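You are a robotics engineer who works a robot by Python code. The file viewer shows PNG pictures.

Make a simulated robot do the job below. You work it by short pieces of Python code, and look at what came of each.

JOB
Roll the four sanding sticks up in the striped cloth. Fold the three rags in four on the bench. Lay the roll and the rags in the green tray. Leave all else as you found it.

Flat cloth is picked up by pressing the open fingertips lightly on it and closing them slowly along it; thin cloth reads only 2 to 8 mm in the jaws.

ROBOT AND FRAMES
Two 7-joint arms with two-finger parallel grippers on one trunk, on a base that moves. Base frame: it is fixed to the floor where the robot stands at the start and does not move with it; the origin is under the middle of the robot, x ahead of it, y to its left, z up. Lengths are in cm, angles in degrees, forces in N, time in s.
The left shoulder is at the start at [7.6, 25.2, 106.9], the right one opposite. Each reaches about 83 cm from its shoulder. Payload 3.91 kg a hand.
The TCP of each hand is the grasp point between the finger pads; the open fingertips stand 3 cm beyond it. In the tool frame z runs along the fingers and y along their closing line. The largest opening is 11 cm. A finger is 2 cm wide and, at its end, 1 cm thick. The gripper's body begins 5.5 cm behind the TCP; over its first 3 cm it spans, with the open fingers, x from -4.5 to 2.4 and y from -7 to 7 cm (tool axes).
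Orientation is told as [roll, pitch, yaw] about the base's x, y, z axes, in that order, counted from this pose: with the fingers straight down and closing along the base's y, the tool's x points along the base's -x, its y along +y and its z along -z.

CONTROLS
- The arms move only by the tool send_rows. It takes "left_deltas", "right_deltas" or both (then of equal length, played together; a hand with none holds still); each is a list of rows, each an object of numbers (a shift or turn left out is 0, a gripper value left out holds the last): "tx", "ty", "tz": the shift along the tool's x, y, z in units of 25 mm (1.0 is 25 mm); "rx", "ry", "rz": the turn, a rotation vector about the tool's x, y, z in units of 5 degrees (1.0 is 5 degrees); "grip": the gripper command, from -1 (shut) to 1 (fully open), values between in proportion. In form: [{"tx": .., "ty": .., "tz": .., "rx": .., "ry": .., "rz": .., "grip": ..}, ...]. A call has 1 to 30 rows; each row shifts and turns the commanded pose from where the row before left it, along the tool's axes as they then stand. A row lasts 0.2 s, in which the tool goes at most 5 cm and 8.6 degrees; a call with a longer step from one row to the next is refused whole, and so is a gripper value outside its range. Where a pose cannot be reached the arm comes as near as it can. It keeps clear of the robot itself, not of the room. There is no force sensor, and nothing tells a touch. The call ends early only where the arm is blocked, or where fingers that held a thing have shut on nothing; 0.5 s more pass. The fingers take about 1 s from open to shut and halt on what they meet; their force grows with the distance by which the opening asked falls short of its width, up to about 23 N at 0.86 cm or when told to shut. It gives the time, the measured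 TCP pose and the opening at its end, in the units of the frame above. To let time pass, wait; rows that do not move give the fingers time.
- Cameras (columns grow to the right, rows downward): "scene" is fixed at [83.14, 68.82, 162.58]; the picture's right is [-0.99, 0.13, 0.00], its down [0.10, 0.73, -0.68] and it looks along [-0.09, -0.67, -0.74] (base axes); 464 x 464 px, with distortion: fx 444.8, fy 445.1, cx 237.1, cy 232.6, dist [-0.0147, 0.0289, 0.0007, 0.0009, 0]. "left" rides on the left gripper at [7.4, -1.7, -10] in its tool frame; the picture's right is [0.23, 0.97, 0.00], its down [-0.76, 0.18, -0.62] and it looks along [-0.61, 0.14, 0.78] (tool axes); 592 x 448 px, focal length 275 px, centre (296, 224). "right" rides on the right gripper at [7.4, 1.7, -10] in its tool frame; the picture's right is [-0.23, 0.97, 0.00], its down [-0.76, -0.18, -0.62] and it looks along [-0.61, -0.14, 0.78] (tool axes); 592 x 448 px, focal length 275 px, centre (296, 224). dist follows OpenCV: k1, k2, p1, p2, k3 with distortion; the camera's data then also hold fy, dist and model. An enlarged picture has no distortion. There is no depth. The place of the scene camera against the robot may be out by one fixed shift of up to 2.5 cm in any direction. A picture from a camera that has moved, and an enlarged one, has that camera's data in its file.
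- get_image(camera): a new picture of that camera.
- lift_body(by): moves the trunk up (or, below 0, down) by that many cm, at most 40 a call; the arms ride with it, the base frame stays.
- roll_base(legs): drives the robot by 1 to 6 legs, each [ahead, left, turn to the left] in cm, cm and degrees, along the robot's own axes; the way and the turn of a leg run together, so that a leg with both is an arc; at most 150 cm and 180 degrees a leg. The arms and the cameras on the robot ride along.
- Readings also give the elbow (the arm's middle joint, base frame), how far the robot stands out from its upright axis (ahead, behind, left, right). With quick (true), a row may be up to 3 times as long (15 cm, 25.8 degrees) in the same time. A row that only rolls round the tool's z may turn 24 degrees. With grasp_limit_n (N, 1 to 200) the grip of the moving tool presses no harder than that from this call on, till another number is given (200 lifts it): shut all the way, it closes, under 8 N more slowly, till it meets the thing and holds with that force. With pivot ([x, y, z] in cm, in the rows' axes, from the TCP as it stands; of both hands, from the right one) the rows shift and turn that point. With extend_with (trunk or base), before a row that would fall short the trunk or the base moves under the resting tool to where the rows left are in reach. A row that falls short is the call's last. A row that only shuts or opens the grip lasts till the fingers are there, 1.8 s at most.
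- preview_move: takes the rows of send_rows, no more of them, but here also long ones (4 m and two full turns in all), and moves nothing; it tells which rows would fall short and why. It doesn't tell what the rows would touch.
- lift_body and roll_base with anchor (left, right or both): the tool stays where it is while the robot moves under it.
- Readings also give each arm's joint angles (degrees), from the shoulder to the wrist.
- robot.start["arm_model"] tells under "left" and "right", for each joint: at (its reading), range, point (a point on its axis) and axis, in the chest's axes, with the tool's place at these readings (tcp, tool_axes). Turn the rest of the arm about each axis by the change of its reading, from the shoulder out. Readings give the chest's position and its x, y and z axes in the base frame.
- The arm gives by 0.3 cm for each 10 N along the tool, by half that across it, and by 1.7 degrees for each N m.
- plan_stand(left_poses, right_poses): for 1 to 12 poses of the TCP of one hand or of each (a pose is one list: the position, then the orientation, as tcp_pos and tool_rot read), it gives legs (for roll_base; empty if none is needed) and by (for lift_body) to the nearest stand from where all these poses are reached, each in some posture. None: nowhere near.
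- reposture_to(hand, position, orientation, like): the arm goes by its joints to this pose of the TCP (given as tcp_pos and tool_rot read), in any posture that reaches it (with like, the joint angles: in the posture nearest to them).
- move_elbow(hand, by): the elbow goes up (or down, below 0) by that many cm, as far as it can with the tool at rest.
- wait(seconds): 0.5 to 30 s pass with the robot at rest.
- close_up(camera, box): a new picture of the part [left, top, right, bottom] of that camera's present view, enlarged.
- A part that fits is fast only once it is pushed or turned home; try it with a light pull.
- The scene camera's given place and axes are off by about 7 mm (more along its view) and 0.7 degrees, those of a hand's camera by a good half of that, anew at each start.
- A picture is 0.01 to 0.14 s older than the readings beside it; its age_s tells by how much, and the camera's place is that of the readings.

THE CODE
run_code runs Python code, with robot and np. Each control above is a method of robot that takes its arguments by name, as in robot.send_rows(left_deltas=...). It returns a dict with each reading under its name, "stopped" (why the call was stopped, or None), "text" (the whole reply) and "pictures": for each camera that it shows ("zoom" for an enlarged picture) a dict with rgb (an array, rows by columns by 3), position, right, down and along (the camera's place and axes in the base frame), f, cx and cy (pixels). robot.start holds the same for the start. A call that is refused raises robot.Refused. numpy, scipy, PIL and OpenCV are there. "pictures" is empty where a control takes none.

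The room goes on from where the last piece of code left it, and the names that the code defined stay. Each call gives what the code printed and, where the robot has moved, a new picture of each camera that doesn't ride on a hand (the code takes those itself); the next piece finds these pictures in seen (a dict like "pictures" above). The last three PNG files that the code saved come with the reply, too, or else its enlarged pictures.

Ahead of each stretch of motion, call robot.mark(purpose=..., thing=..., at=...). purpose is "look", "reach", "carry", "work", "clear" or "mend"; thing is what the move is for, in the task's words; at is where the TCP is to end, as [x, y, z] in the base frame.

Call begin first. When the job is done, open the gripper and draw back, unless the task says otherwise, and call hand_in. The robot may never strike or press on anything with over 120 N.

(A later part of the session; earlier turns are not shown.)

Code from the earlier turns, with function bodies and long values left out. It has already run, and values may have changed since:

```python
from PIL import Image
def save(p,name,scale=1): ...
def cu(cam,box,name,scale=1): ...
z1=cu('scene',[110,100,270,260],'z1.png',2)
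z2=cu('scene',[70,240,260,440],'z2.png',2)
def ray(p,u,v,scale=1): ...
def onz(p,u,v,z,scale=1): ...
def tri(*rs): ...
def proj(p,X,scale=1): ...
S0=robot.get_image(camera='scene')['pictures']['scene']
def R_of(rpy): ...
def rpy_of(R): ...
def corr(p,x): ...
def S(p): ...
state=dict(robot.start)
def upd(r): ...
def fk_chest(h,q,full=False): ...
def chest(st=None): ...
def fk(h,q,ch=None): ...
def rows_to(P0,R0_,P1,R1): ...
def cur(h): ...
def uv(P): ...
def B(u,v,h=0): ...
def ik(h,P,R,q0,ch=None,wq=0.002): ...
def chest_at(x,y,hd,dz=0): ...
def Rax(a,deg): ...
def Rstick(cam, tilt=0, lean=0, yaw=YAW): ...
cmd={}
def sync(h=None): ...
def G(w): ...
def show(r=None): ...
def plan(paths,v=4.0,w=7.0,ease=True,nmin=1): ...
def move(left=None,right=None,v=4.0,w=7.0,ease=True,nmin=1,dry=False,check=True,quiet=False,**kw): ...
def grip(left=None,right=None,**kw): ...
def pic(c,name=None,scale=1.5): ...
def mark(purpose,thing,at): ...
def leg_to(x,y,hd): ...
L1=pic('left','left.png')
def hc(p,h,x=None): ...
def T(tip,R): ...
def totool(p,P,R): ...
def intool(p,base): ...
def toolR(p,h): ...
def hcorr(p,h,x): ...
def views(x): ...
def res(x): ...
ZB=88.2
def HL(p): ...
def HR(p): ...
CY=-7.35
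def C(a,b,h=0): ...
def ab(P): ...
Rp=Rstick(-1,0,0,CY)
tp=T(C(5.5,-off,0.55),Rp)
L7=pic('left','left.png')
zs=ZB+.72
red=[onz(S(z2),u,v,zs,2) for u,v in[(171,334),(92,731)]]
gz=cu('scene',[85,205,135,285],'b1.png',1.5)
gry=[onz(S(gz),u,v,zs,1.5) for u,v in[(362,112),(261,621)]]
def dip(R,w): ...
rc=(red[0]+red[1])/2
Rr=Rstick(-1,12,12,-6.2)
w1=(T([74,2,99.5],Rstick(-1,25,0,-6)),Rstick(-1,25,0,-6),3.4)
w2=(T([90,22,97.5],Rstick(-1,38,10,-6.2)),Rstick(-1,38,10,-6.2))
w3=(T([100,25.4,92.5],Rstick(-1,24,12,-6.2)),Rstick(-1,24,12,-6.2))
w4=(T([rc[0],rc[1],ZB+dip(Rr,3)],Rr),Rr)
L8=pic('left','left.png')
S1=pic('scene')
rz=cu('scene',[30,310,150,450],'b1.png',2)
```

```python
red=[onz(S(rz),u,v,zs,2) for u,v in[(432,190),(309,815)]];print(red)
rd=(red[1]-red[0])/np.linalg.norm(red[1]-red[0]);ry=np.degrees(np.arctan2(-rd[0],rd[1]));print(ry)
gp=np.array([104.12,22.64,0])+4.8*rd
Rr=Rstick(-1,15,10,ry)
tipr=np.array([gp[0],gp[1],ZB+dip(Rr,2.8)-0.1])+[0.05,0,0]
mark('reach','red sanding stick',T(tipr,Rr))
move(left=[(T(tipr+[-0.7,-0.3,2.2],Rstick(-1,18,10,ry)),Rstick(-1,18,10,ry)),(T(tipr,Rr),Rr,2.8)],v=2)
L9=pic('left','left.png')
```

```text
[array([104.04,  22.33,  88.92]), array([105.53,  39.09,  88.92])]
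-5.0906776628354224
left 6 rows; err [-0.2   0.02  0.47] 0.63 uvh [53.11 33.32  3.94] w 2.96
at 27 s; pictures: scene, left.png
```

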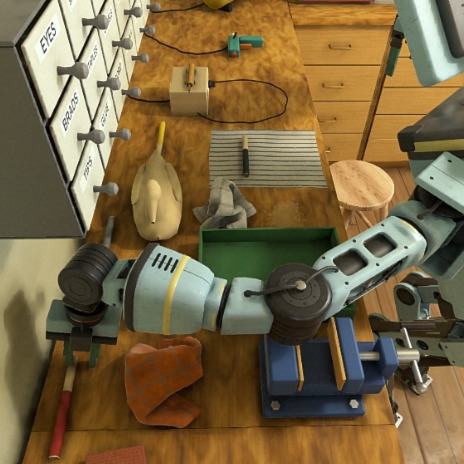

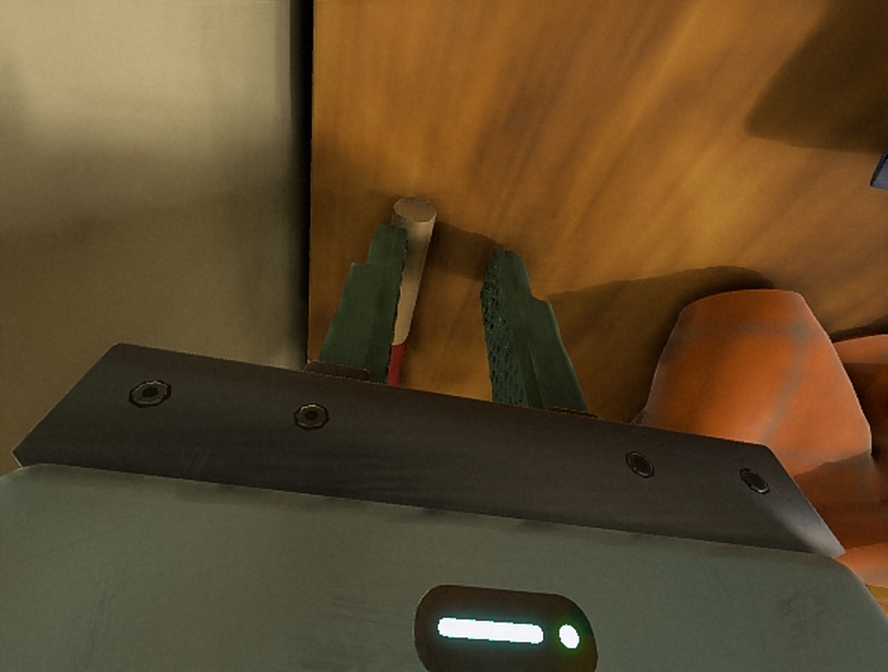

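```python
show()
rz2=cu('scene',[20,334,150,464],'b1.png',2)
print('L',onz(HL(L9),415,209,zs,1.5),onz(HL(L9),396,345,zs,1.5))
c2_=cu('left',[200,100,380,270],'left.png',1.5)
P,R=cur('left');print('tips',[P+R@np.array([0,b*1.48,3]) for b in(-1,1)])
```

```text
left uvh [53.11 33.32  3.94] xyz [103.59, 26.99, 92.14] rot [-15.8, -9.4, 87.7] w 2.96 q [128, 86, -90, 54, -107, 83, -73] elb [ 69.  32. 108.]
right uvh [-18.27 -37.05  22.96] xyz [24.59, -34.7, 111.16] rot [0.0, -0.5, -52.3] w 10.99 q [155, 42, -86, 114, -57, 103, -104] elb [ -3. -44. 122.]
t 26.6 base [14.79, 7.12, -52.5] chest [18.11, 2.46, 107.94] stopped None
L [105.87  26.02  88.92] [106.12  33.11  88.92]
tips [array([105.85,  27.31,  89.69]), array([103.  ,  27.55,  88.89])]
at 27 s; pictures: b1.png, left.png
```

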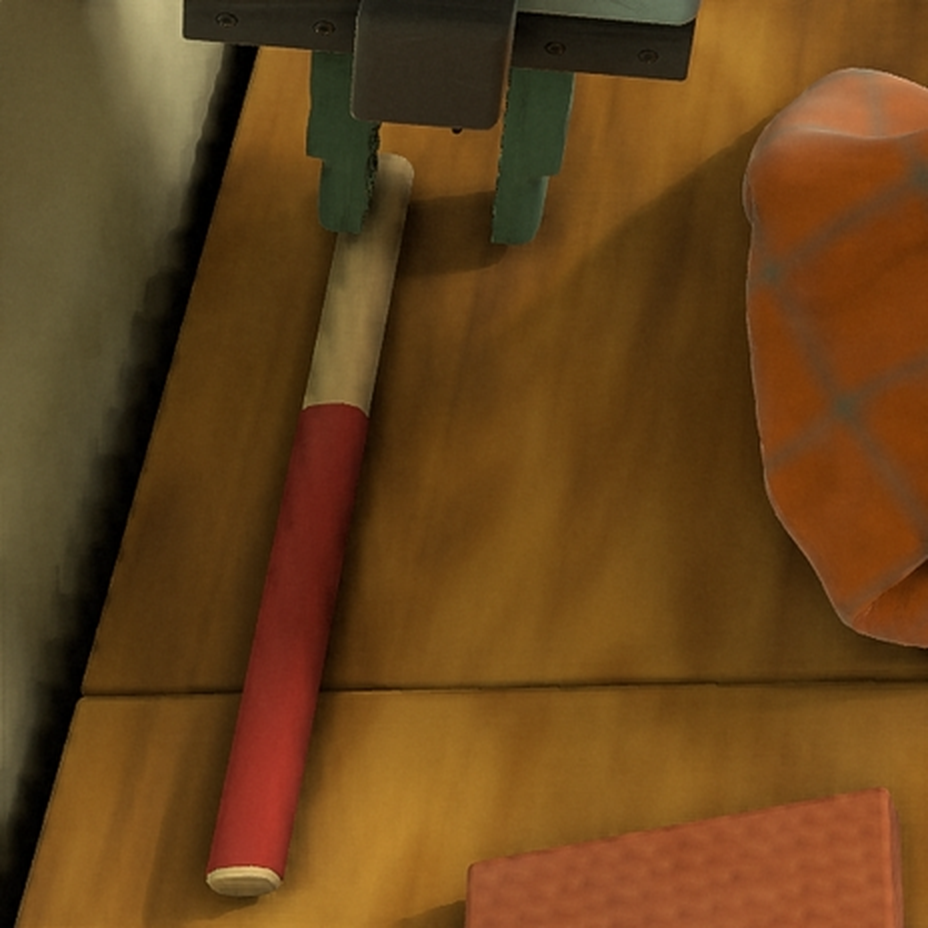

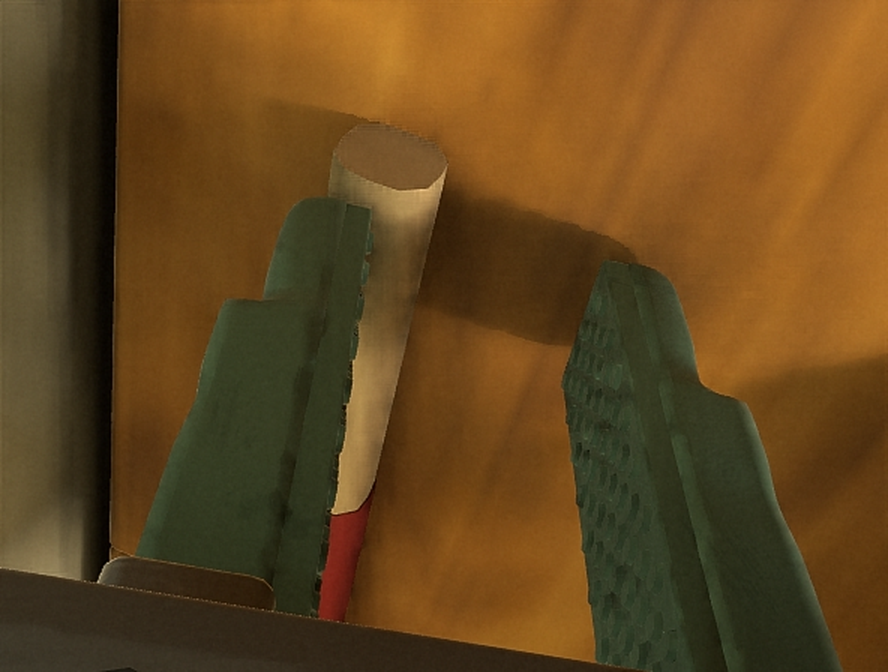

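```python
red=[onz(S(rz2),u,v,zs,2) for u,v in[(383,168),(245,881)]];print(red)
rd=(red[1]-red[0])/np.linalg.norm(red[1]-red[0]);ry=np.degrees(np.arctan2(-rd[0],rd[1]));print(ry)
gp=np.array([105.8,26.0,0])+4.3*rd
Rr=Rstick(-1,18,8,ry)
tipr=np.array([gp[0],gp[1],ZB+dip(Rr,2.8)-0.1])
mark('mend','red sanding stick',T(tipr,Rr))
move(left=[(cmd['left'][0]+[0,0,1.6],None),(T(tipr+[-0.2,0,1.9],Rr),Rr,3.2)],v=2)
L10=pic('left','left.png');rz3=cu('scene',[20,334,150,464],'b1.png',2)
```

```text
[array([105.77,  25.88,  88.92]), array([107.01,  42.58,  88.92])]
-4.244084117957863
left 5 rows; err [-0.08  0.04 -0.07] 0.28 uvh [54.06 36.44  5.34] w 3.22
at 28 s; pictures: scene, left.png, b1.png
```

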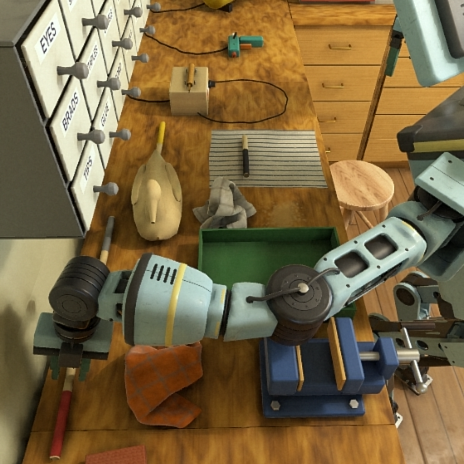

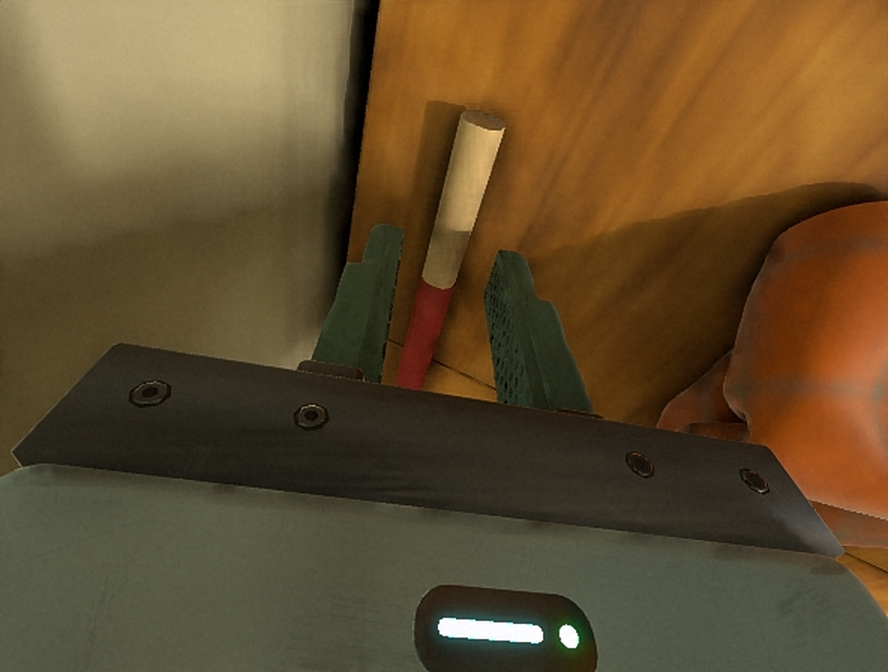

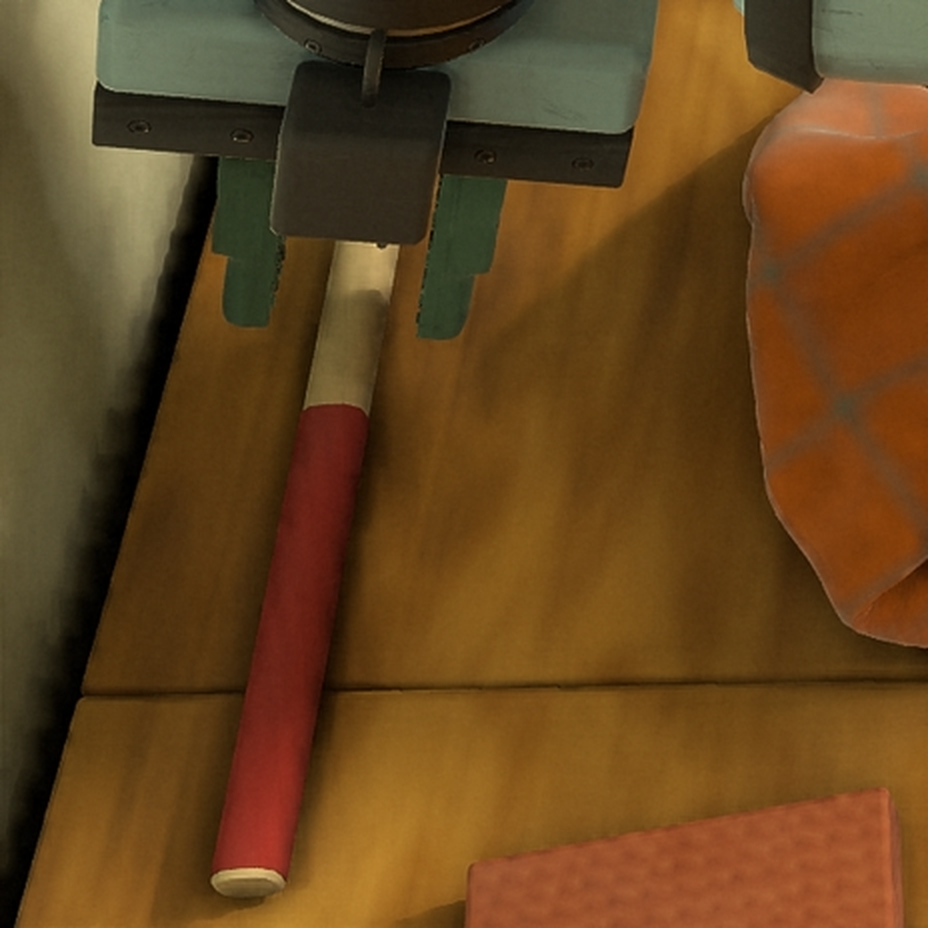

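```python
mark('reach','red sanding stick',T(tipr,Rr))
move(left=[(T(tipr,Rr),Rr,2.6)],v=1.2)
L11=pic('left','left.png')
```

```text
left 4 rows; err [-0.2   0.03  0.13] 0.29 uvh [54.14 36.43  3.64] w 2.55
at 29 s; pictures: scene, left.png
```

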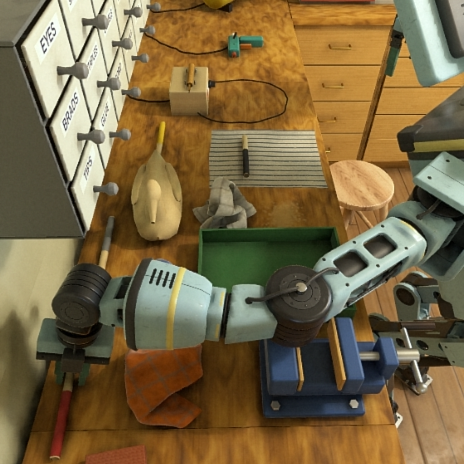

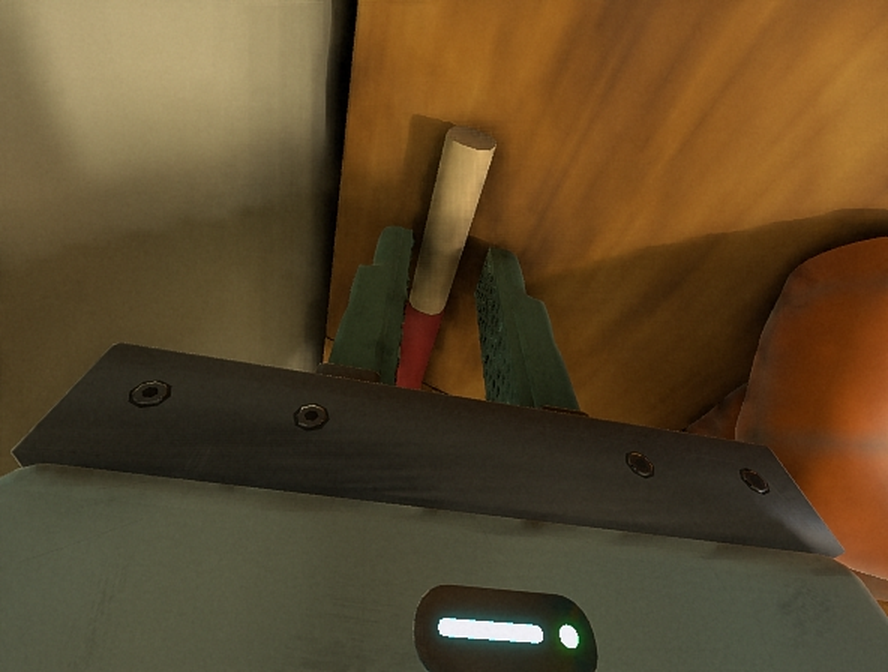

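```python
move(left=[(cmd['left'][0]+[0.15,0,-0.12],None,1.8)],v=1.2)
grip(left=0)
L12=pic('left','left.png')
```

```text
left 1 rows; err [-0.25  0.06  0.13] 0.34 uvh [54.24 36.48  3.52] w 1.78
grip 1.33 10.99 None
at 30 s; pictures: scene, left.png
```

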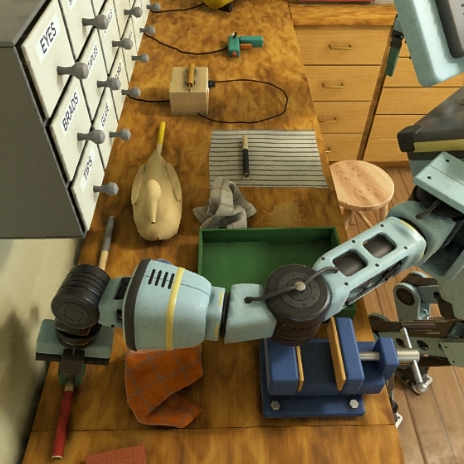

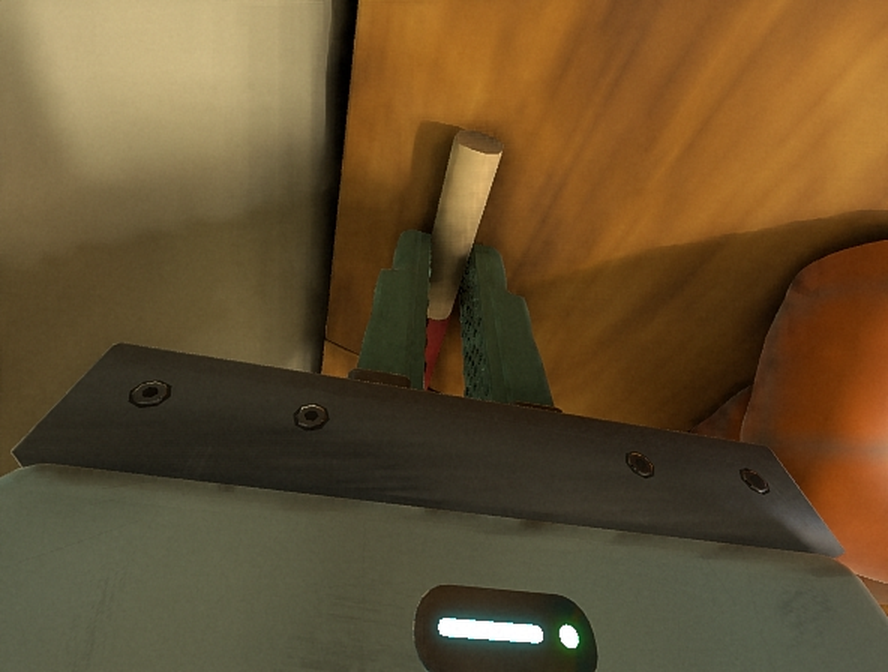

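```python
def inhand(h,p,u,v,dirw,scale=1.5):
    P,R=cur(h);e=onz((HL if h=='left' else HR)(p),u,v,zs,scale);return R.T@(e+8.5*np.array(dirw)-P),R.T@(e-P)
ci,ei=inhand('left',L12,479,142,rd);print(ci,ei)
Rp=Rstick(-1,27,8,CY);tp=C(3.8,0,0.25+0.72+0.5)-Rp@ci
mark('carry','red sanding stick',tp)
Ra=Rstick(-1,28,8,-5);Rb_=Rstick(-1,38,8,-6)
move(left=[(T([103,29,92.5],Ra),Ra),(T([92,22,98],Rb_),Rb_),(T([76,0,100],Rstick(-1,30,8,CY)),Rstick(-1,30,8,CY)),(T([67,-22,98],Rp),Rp),(tp+[-0.5,0.3,3],Rp)])
L13=pic('left','left.png');show()
```

```text
[-4.27 -0.08  3.55] [ 4.15 -0.03  2.38]
left 23 rows; err [ 0.07 -0.07  0.04] 0.33 uvh [ 18.46 -30.14   7.07] w 1.33
left uvh [ 18.46 -30.14   7.07] xyz [61.87, -32.06, 95.27] rot [-27.2, -7.0, 86.6] w 1.33 q [138, 16, -104, 82, -96, 99, 20] elb [ 64.  -5. 115.]
right uvh [-18.14 -37.01  22.98] xyz [24.73, -34.68, 111.18] rot [-0.1, -0.5, -52.3] w 10.99 q [155, 42, -86, 114, -57, 103, -104] elb [ -3. -44. 121.]
t 35.1 base [14.8, 7.12, -52.5] chest [18.25, 2.49, 107.93] stopped None
at 35 s; pictures: scene, left.png
```

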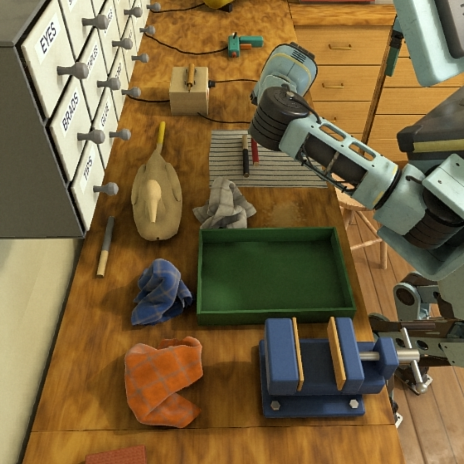

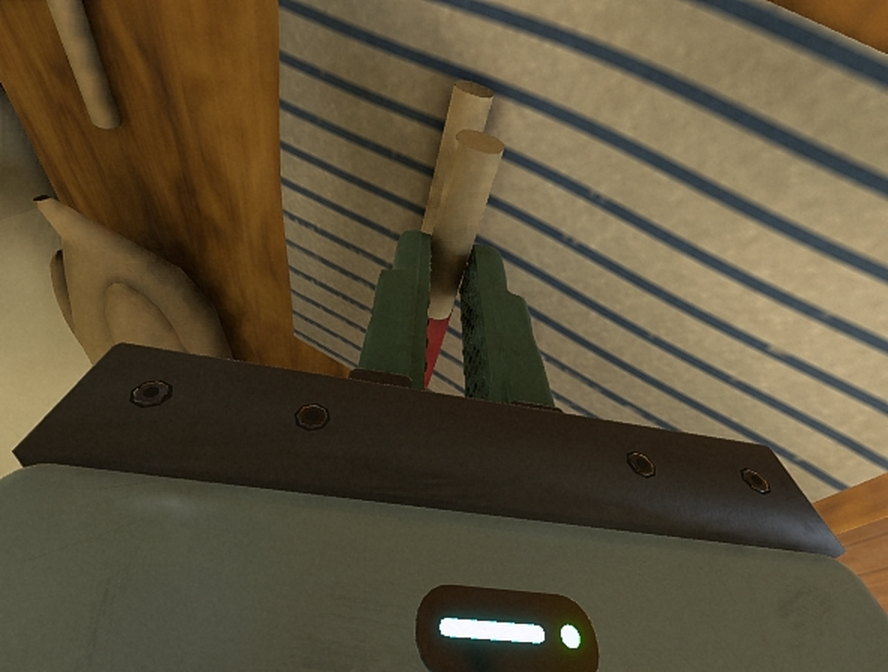

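```python
print('black end',ab(onz(HL(L13),473,89,ZB+.97,1.5)),'yellow end',onz(HL(L13),107,122,zs,1.5),onz(HL(L13),66,0,zs,1.5),'tail',tri(ray(HL(L13),40,198,1.5),ray(S(z1),266,287,2)))
move(left=[(tp,Rp)],v=1.5)
L14=pic('left','b1.png')
mark('clear','red sanding stick',tp+[-2,2,8])
grip(left=2.1)
move(left=[(tp-2.5*Rp[:,2],Rp,2.4),(tp+[-2,2,8],Rp,3.2)],v=3)
L15=pic('left','left.png')
```

```text
black end [ 5.26 -8.51  0.97] yellow end [ 88.79 -29.49  88.92] [ 87.97 -35.51  88.92] tail (array([ 89.3 , -26.31,  94.12]), [0.23, 0.23])
left 5 rows; err [ 0.   -0.1   0.08] 0.33 uvh [ 18.92 -30.42   4.11] w 1.33
grip 2.15 10.99 None
left 5 rows; err [-0.03  0.01  0.09] 0.3 uvh [ 16.66 -28.55  12.12] w 3.26
at 38 s; pictures: scene, b1.png, left.png
```

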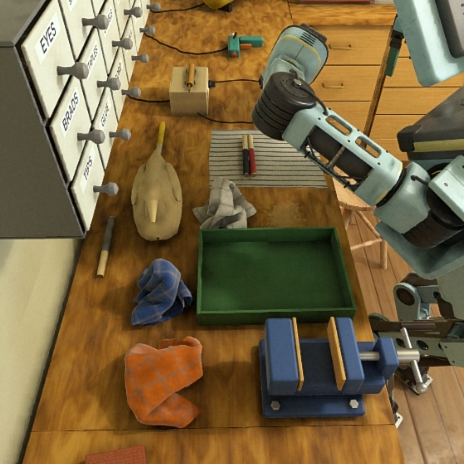

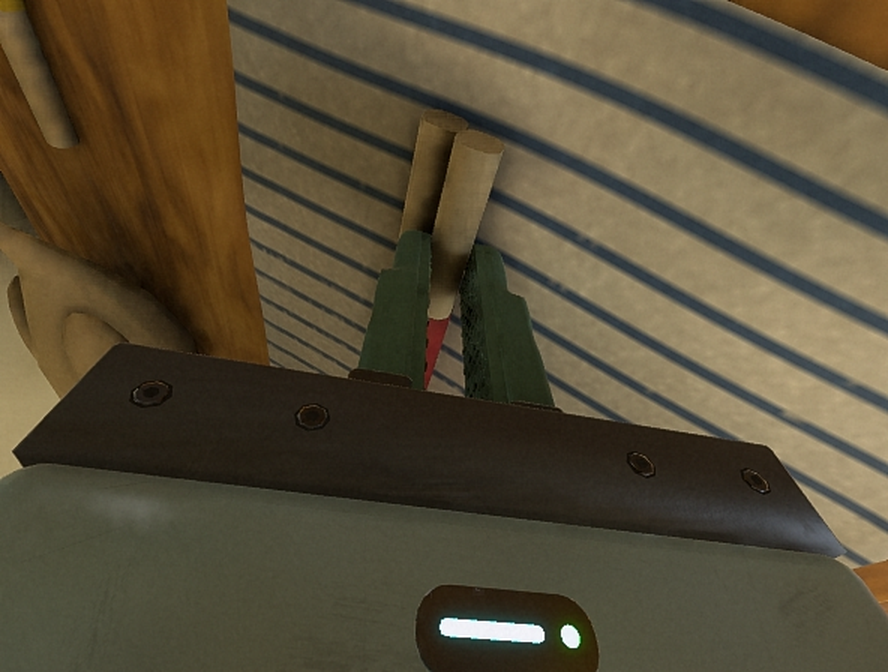

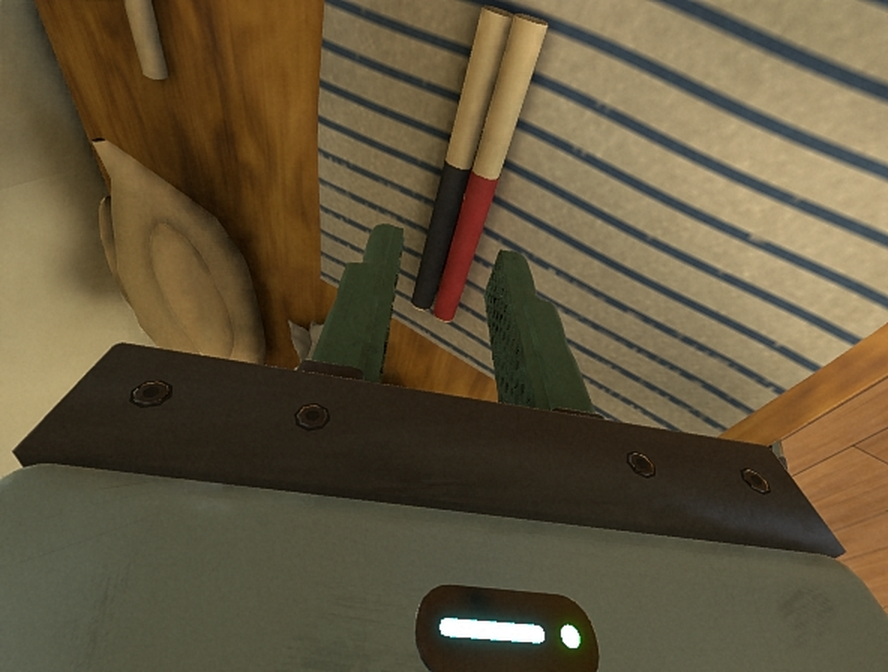

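```python
gd=(gry[1]-gry[0])/np.linalg.norm(gry[1]-gry[0]);gy=np.degrees(np.arctan2(-gd[0],gd[1]))
gp=gry[1]-4.4*gd
Rr=Rstick(-1,14,-6,gy);tipr=np.array([gp[0]+0.15,gp[1],ZB+dip(Rr,2.6)-0.1])
Ra=Rstick(-1,30,4,-6);Rb_=Rstick(-1,38,0,-6);Rc=Rstick(-1,25,-6,gy)
w=[(T([74,-3,100],Ra),Ra),(T([89,6.5,100],Rb_),Rb_),(T([98.5,4.6,94],Rc),Rc),(T(tipr+[-0.4,0,2.4],Rr),Rr,3.2)]
mark('reach','grey sanding stick',T(tipr,Rr))
move(left=w);show()
L16=pic('left','left.png')
```

```text
left 19 rows; err [-0.06  0.27  0.31] 0.54 uvh [52.93 10.53  6.09] w 3.26
left uvh [52.93 10.53  6.09] xyz [100.79, 4.38, 94.29] rot [-13.7, 6.2, 83.3] w 3.26 q [136, 71, -100, 60, -91, 81, -55] elb [ 72.  25. 110.]
right uvh [-18.22 -36.99  22.99] xyz [24.65, -34.65, 111.19] rot [-0.1, -0.5, -52.3] w 10.99 q [155, 42, -86, 114, -57, 104, -104] elb [ -3. -44. 121.]
t 42.8 base [14.8, 7.13, -52.5] chest [18.18, 2.52, 107.87] stopped None
at 43 s; pictures: scene, left.png
```

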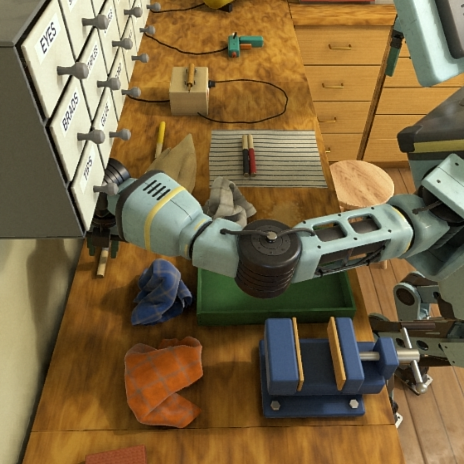

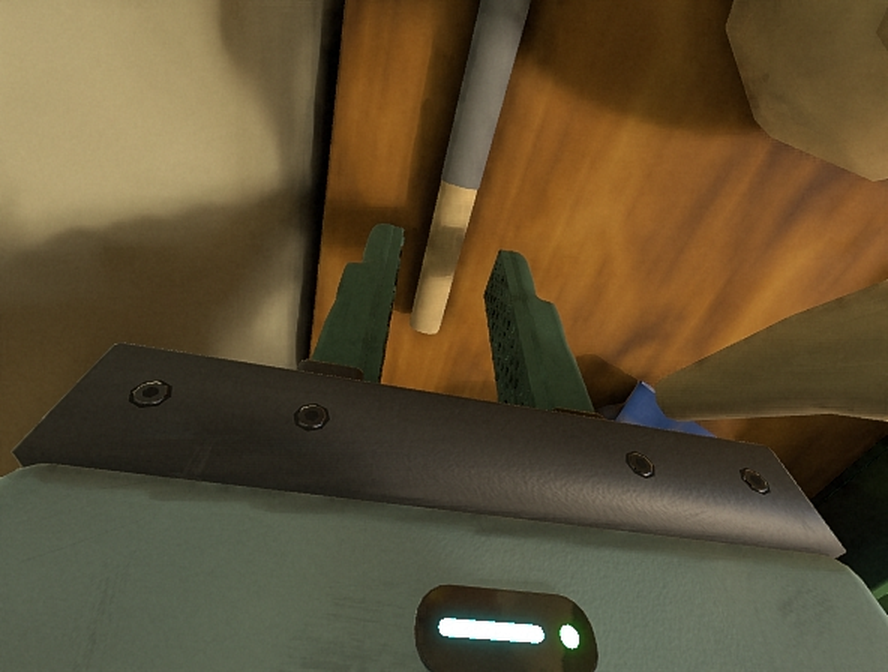

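```python
d1=cu('scene',[80,100,260,280],'b1.png',2)
d2=cu('left',[380,100,592,330],'left.png',1.5)
print(HL(L16)['position'])
o,d=ray(S(z1),250,711,2);print([o+d*(z-o[2])/d[2] for z in(96,100,104,108,112)])
o,d=ray(S(z1),243,520,2);print('head',[o+d*(z-o[2])/d[2] for z in(96,100,104,108,112)])
o,d=ray(HL(L1),887,415,1.5);print('L1 head',[o+d*(xx-o[0])/d[0] for xx in(88,90,92)])
o,d=ray(HL(L1),830,335,1.5);print('L1 neck',[o+d*(xx-o[0])/d[0] for xx in(88,90,92)])
```

```text
[ 99.39  -1.22 105.06]
[array([90.29,  0.92, 96.  ]), array([ 89.84,   4.82, 100.  ]), array([ 89.38,   8.72, 104.  ]), array([ 88.93,  12.62, 108.  ]), array([ 88.48,  16.52, 112.  ])]
head [array([90.4 , -9.42, 96.  ]), array([ 89.94,  -4.91, 100.  ]), array([ 89.48,  -0.39, 104.  ]), array([ 89.02,   4.12, 108.  ]), array([ 88.56,   8.63, 112.  ])]
L1 head [array([ 88.  ,  -4.37, 102.74]), array([ 90.  ,  -3.86, 101.71]), array([ 92.  ,  -3.36, 100.68])]
L1 neck [array([88.  , -3.18, 96.31]), array([90.  , -2.6 , 94.86]), array([92.  , -2.02, 93.4 ])]
at 43 s; pictures: b1.png, left.png
```

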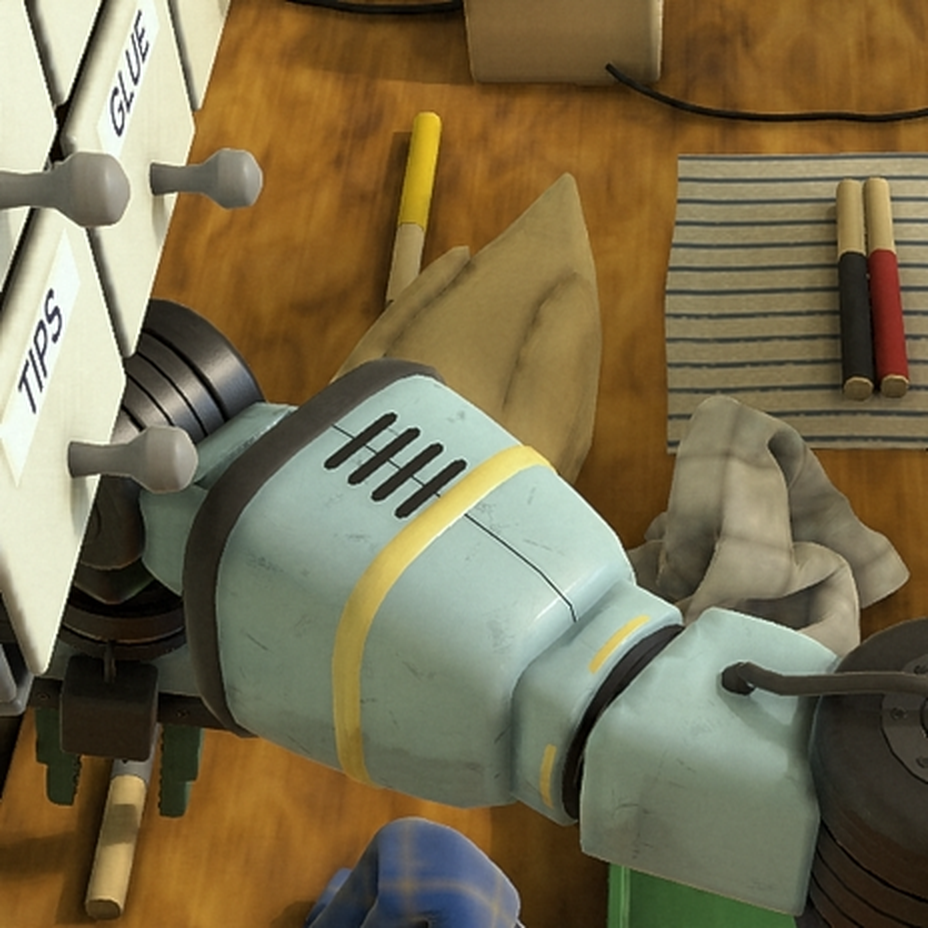

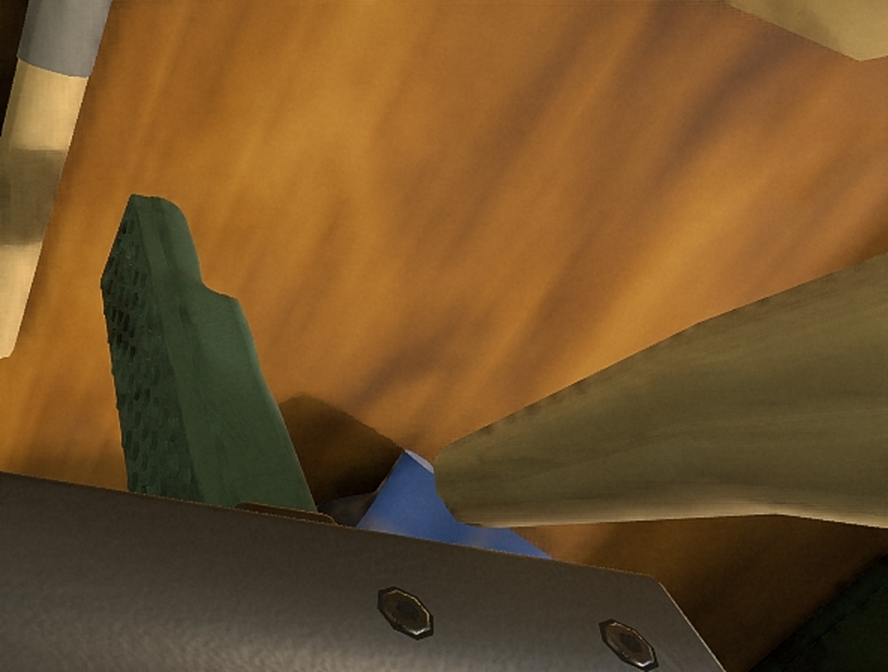

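```python
Rr=Rstick(-1,14,-22,gy)
mark('mend','wooden duck',T([101.8,7.5,92.8],Rr))
move(left=[(T([101.6,5.0,92.4],Rstick(-1,14,-13,gy)),Rstick(-1,14,-13,gy)),(T([101.8,7.5,92.8],Rr),Rr)],v=0.7,w=3);show()
L17=pic('left','left.png');d1=cu('scene',[80,100,260,280],'b1.png',2)
```

```text
left 10 rows; err [-0.06  0.07  0.02] 0.41 uvh [52.82 14.92  7.32] w 3.26
left uvh [52.82 14.92  7.32] xyz [101.18, 8.75, 95.52] rot [-15.1, 21.4, 79.4] w 3.26 q [135, 80, -95, 60, -78, 76, -67] elb [ 70.  30. 109.]
right uvh [-18.16 -37.01  22.97] xyz [24.71, -34.68, 111.17] rot [-0.1, -0.5, -52.3] w 10.99 q [155, 42, -86, 114, -57, 104, -104] elb [ -3. -44. 121.]
t 45.0 base [14.8, 7.12, -52.5] chest [18.25, 2.47, 107.85] stopped None
at 45 s; pictures: scene, left.png, b1.png
```

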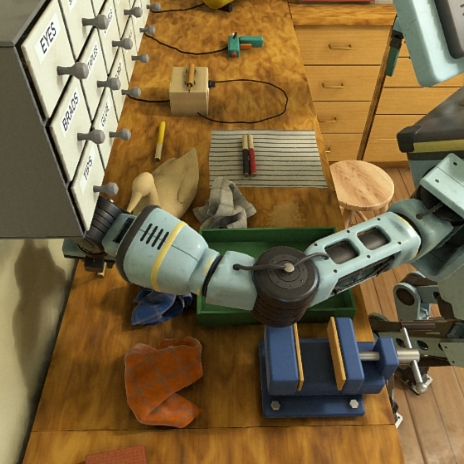

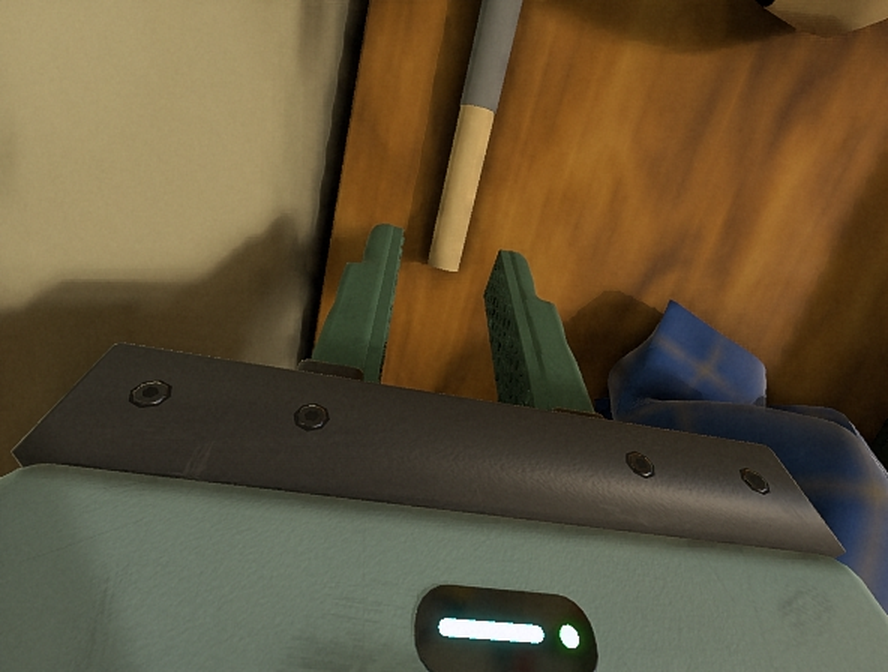

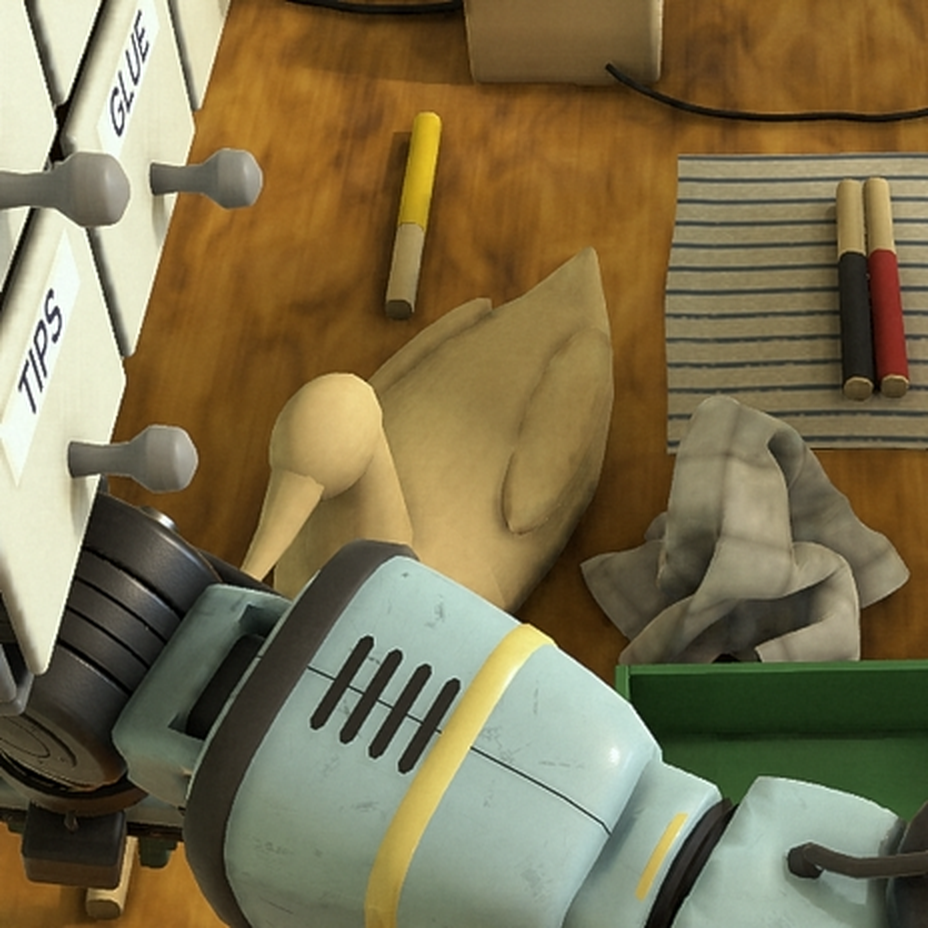

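```python
print('beak',[onz(S(d1),245,575,z,2) for z in(99,100,101,102)],'head',[onz(S(d1),328,432,z,2) for z in(101,102,103)],'tail',onz(S(d1),591,248,94.1,2))
print('gray',onz(HL(L17),478,107,ZB+1.45,1.5),onz(HL(L17),444,267,ZB+1.45,1.5))
```

```text
beak [array([95.09, -0.01, 99.  ]), array([ 94.9 ,   1.03, 100.  ]), array([ 94.7 ,   2.06, 101.  ]), array([ 94.51,   3.1 , 102.  ])] head [array([ 91.54,  -5.87, 101.  ]), array([ 91.39,  -4.71, 102.  ]), array([ 91.25,  -3.55, 103.  ])] tail [ 79.61 -26.03  94.1 ]
gray [101.68   1.78  89.65] [102.23   8.07  89.65]
at 45 s; pictures: none, as the robot has not moved
```

```python
Rr=Rstick(-1,14,-18,gy);tipr=np.array([102.0+0.15,5.6,ZB+dip(Rr,2.6)-0.1])
mark('reach','grey sanding stick',T(tipr,Rr))
move(left=[(T(tipr+[-0.2,0.3,1.5],Rr),Rr,3.0),(T(tipr,Rr),Rr,2.6)],v=1.3)
L18=pic('left','left.png')
```

```text
left 6 rows; err [-0.13  0.13  0.24] 0.41 uvh [53.29 12.93  3.69] w 2.63
at 47 s; pictures: scene, left.png
```

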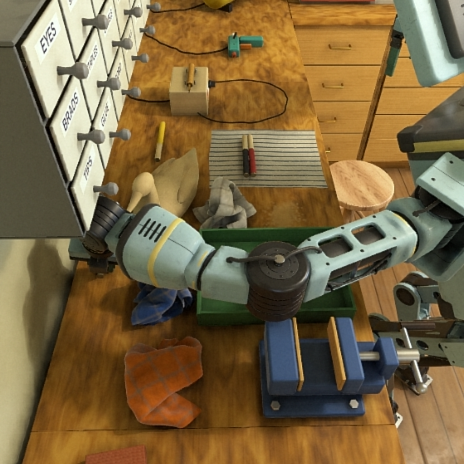

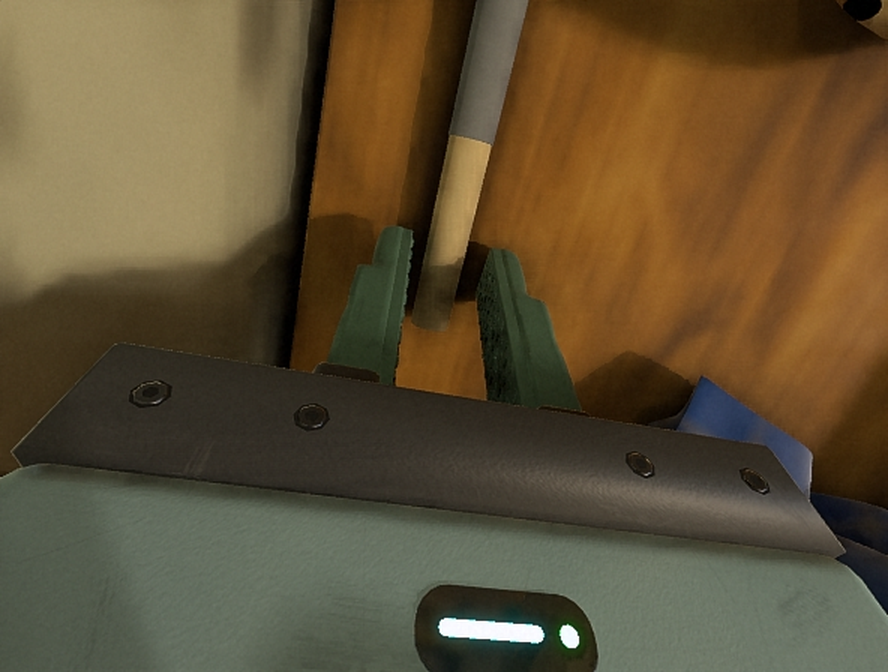

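```python
move(left=[(cmd['left'][0]+[0.05,0,0.0],None,1.8)],v=1.2)
grip(left=0)
L19=pic('left','b1.png')
assert 1.1<state['left_gripper_width']<1.6
P,R=cur('left');cg=(gry[0]+gry[1])/2;ci=R.T@(cg-P);ci[1]=0;print(ci)
Rp=Rstick(-1,27,-18,CY);tp=C(2.2,0,0.25+0.72+0.65)-Rp@ci
mark('carry','grey sanding stick',tp)
Ra=Rstick(-1,20,-18,-6);Rb_=Rstick(-1,36,-18,-6);Rc=Rstick(-1,30,-18,CY)
move(left=[(T([102.2,8,90.6],Rr),Rr),(T([102.5,21,92],Ra),Ra),(T([91,24,98.5],Rb_),Rb_),(T([73,12,100.5],Rc),Rc),(T([64,-12,99],Rp),Rp),(tp+[-0.5,0.3,3],Rp)])
L20=pic('left','left.png');show()
```

```text
left 1 rows; err [-0.12  0.09  0.16] 0.15 uvh [53.35 12.9   3.61] w 1.81
grip 1.33 10.99 None
[5.74 0.   4.94]
PREVIEW 25 rows: left hand would fall short: row 16, 17, 18, 19 (row 16: joint 4 at its end (1 is at the shoulder); short by 2.3 cm and 0.0 degrees; another posture of the arm reaches the last pose; with extend_with the robot looks for a place from which the rows are in reach)
Traceback (most recent call last):
  File "code37", line 10, in <module>
    move(left=[(T([102.2,8,90.6],Rr),Rr),(T([102.5,21,92],Ra),Ra),(T([91,24,98.5],Rb_),Rb_),(T([73,12,100.5],Rc),Rc),(T([64,-12,99],Rp),Rp),(tp+[-0.5,0.3,3],Rp)])
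    ~~~~^^^^^^^^^^^^^^^^^^^^^^^^^^^^^^^^^^^^^^^^^^^^^^^^^^^^^^^^^^^^^^^^^^^^^^^^^^^^^^^^^^^^^^^^^^^^^^^^^^^^^^^^^^^^^^^^^^^^^^^^^^^^^^^^^^^^^^^^^^^^^^^^^^^^^^^^^^
  File "code10", line 52, in move
    raise RuntimeError('not in reach')
RuntimeError: not in reach
at 48 s; pictures: scene, b1.png
```

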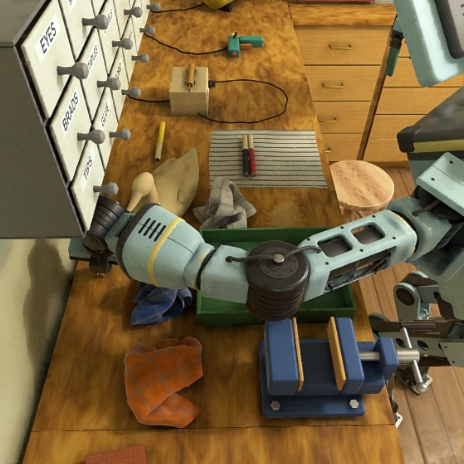

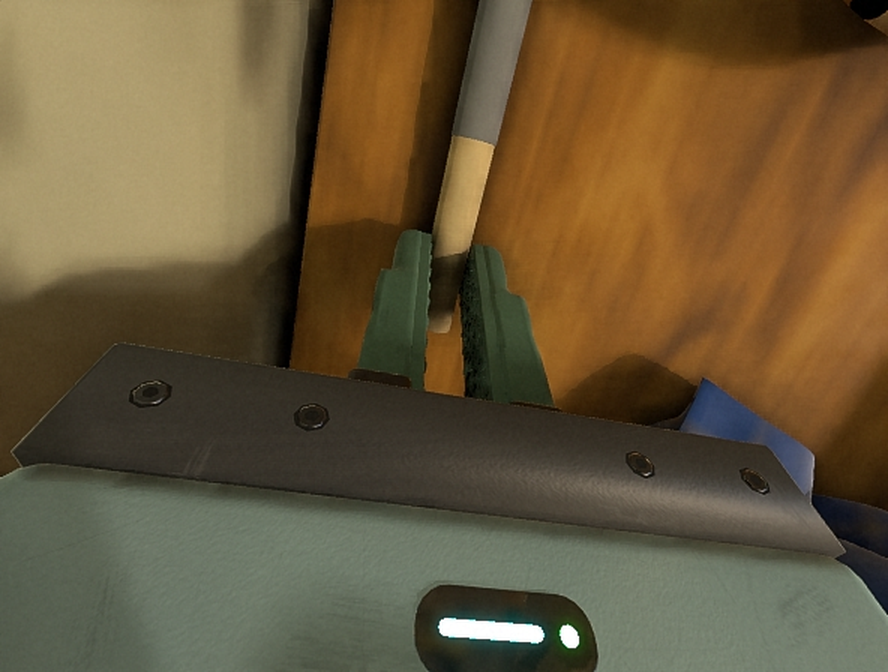

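```python
move(left=[(T([102.2,8,90.6],Rr),Rr),(T([102.5,21,92],Ra),Ra)],v=3.5)
L20=pic('left','left.png')
```

```text
left 7 rows; err [-0.13  0.09 -0.02] 0.27 uvh [51.6  28.23  6.46] w 1.33
at 50 s; pictures: scene, left.png
```

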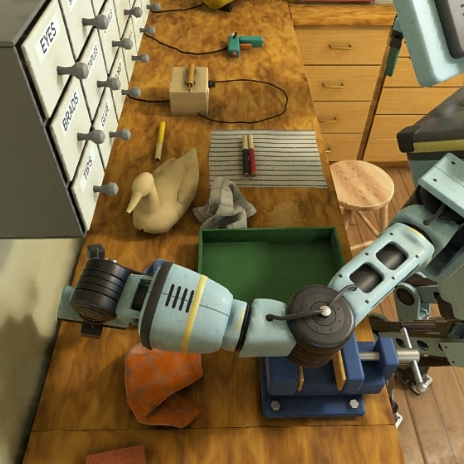

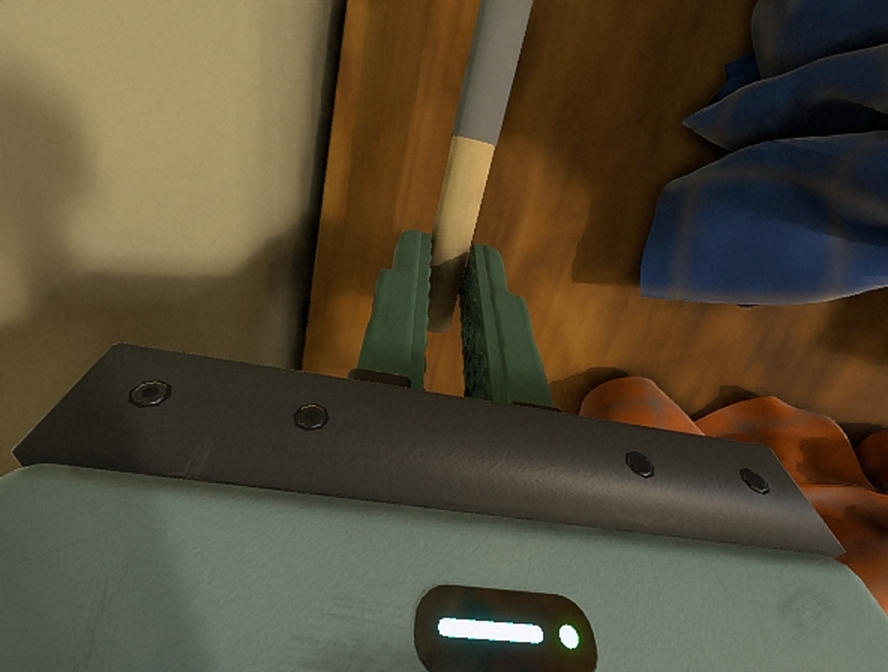

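```python
Rb_=Rstick(-1,34,-18,-6);Rc=Rstick(-1,10,-18,CY);Rd=Rstick(-1,14,-18,CY)
move(left=[(T([99,23,98],Rb_),Rb_),(T([88,23,100],Rstick(-1,22,-18,-6)),Rstick(-1,22,-18,-6)),(T([75,11,100],Rc),Rc),(T([66,-10,99],Rd),Rd),(tp+[-0.5,0.3,3],Rp)])
L21=pic('left','left.png');show()
```

```text
left 21 rows; err [-0.06  0.02  0.02] 0.32 uvh [ 16.94 -18.33   7.25] w 1.33
left uvh [ 16.94 -18.33   7.25] xyz [61.72, -20.16, 95.45] rot [-28.1, 16.2, 74.5] w 1.33 q [130, 50, -91, 128, -114, 90, 29] elb [ 72.  12. 110.]
right uvh [-18.15 -37.    22.98] xyz [24.72, -34.67, 111.18] rot [-0.1, -0.5, -52.3] w 10.99 q [154, 42, -85, 114, -57, 103, -104] elb [ -3. -44. 121.]
t 54.2 base [14.8, 7.12, -52.5] chest [18.24, 2.51, 108.01] stopped None
at 54 s; pictures: scene, left.png
```

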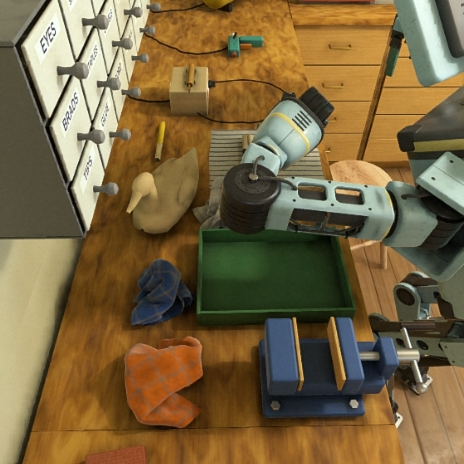

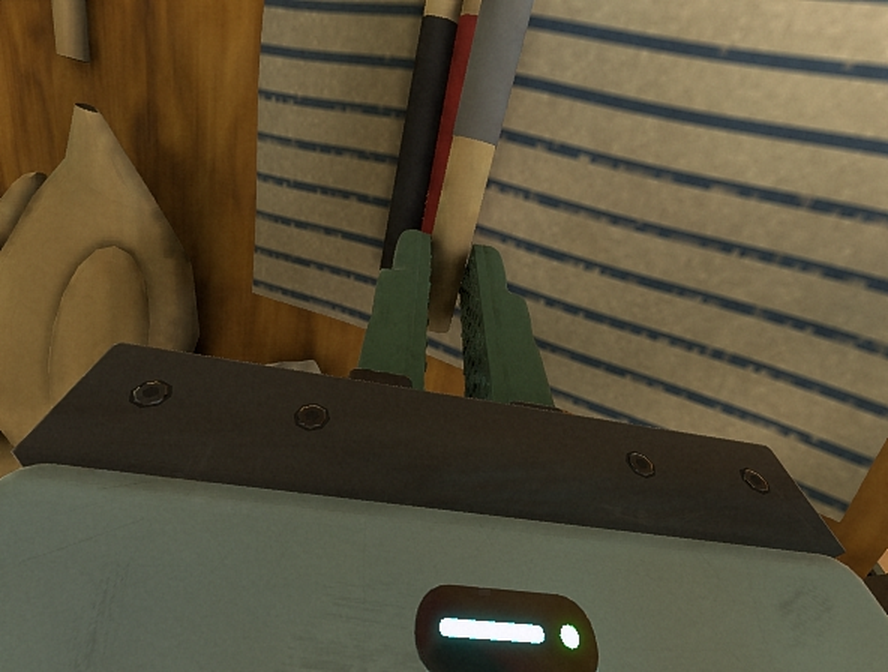

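```python
print(ab(onz(HL(L21),441,17,ZB+1.5,1.5)),[ab(onz(HL(L15),u,v,ZB+.97,1.5)) for u,v in[(497,10),(530,17)]])
move(left=[(tp,Rp)],v=1.5)
mark('clear','grey sanding stick',tp+[-1,1,8])
grip(left=2.1)
move(left=[(tp-2.5*Rp[:,2],Rp,2.4),(tp+[-1,0,9],Rstick(-1,20,-12,CY),4)],v=3)
L22=pic('left','left.png')
```

```text
[ 5.15 -1.96  1.5 ] [array([ 5.33, -8.52,  0.97]), array([ 3.89, -8.7 ,  0.97])]
left 5 rows; err [0.05 0.06 0.09] 0.32 uvh [ 17.58 -18.52   4.32] w 1.33
grip 2.15 10.99 None
left 6 rows; err [-0.03  0.05  0.1 ] 0.18 uvh [ 16.5  -18.66  13.33] w 4.11
at 58 s; pictures: scene, left.png
```

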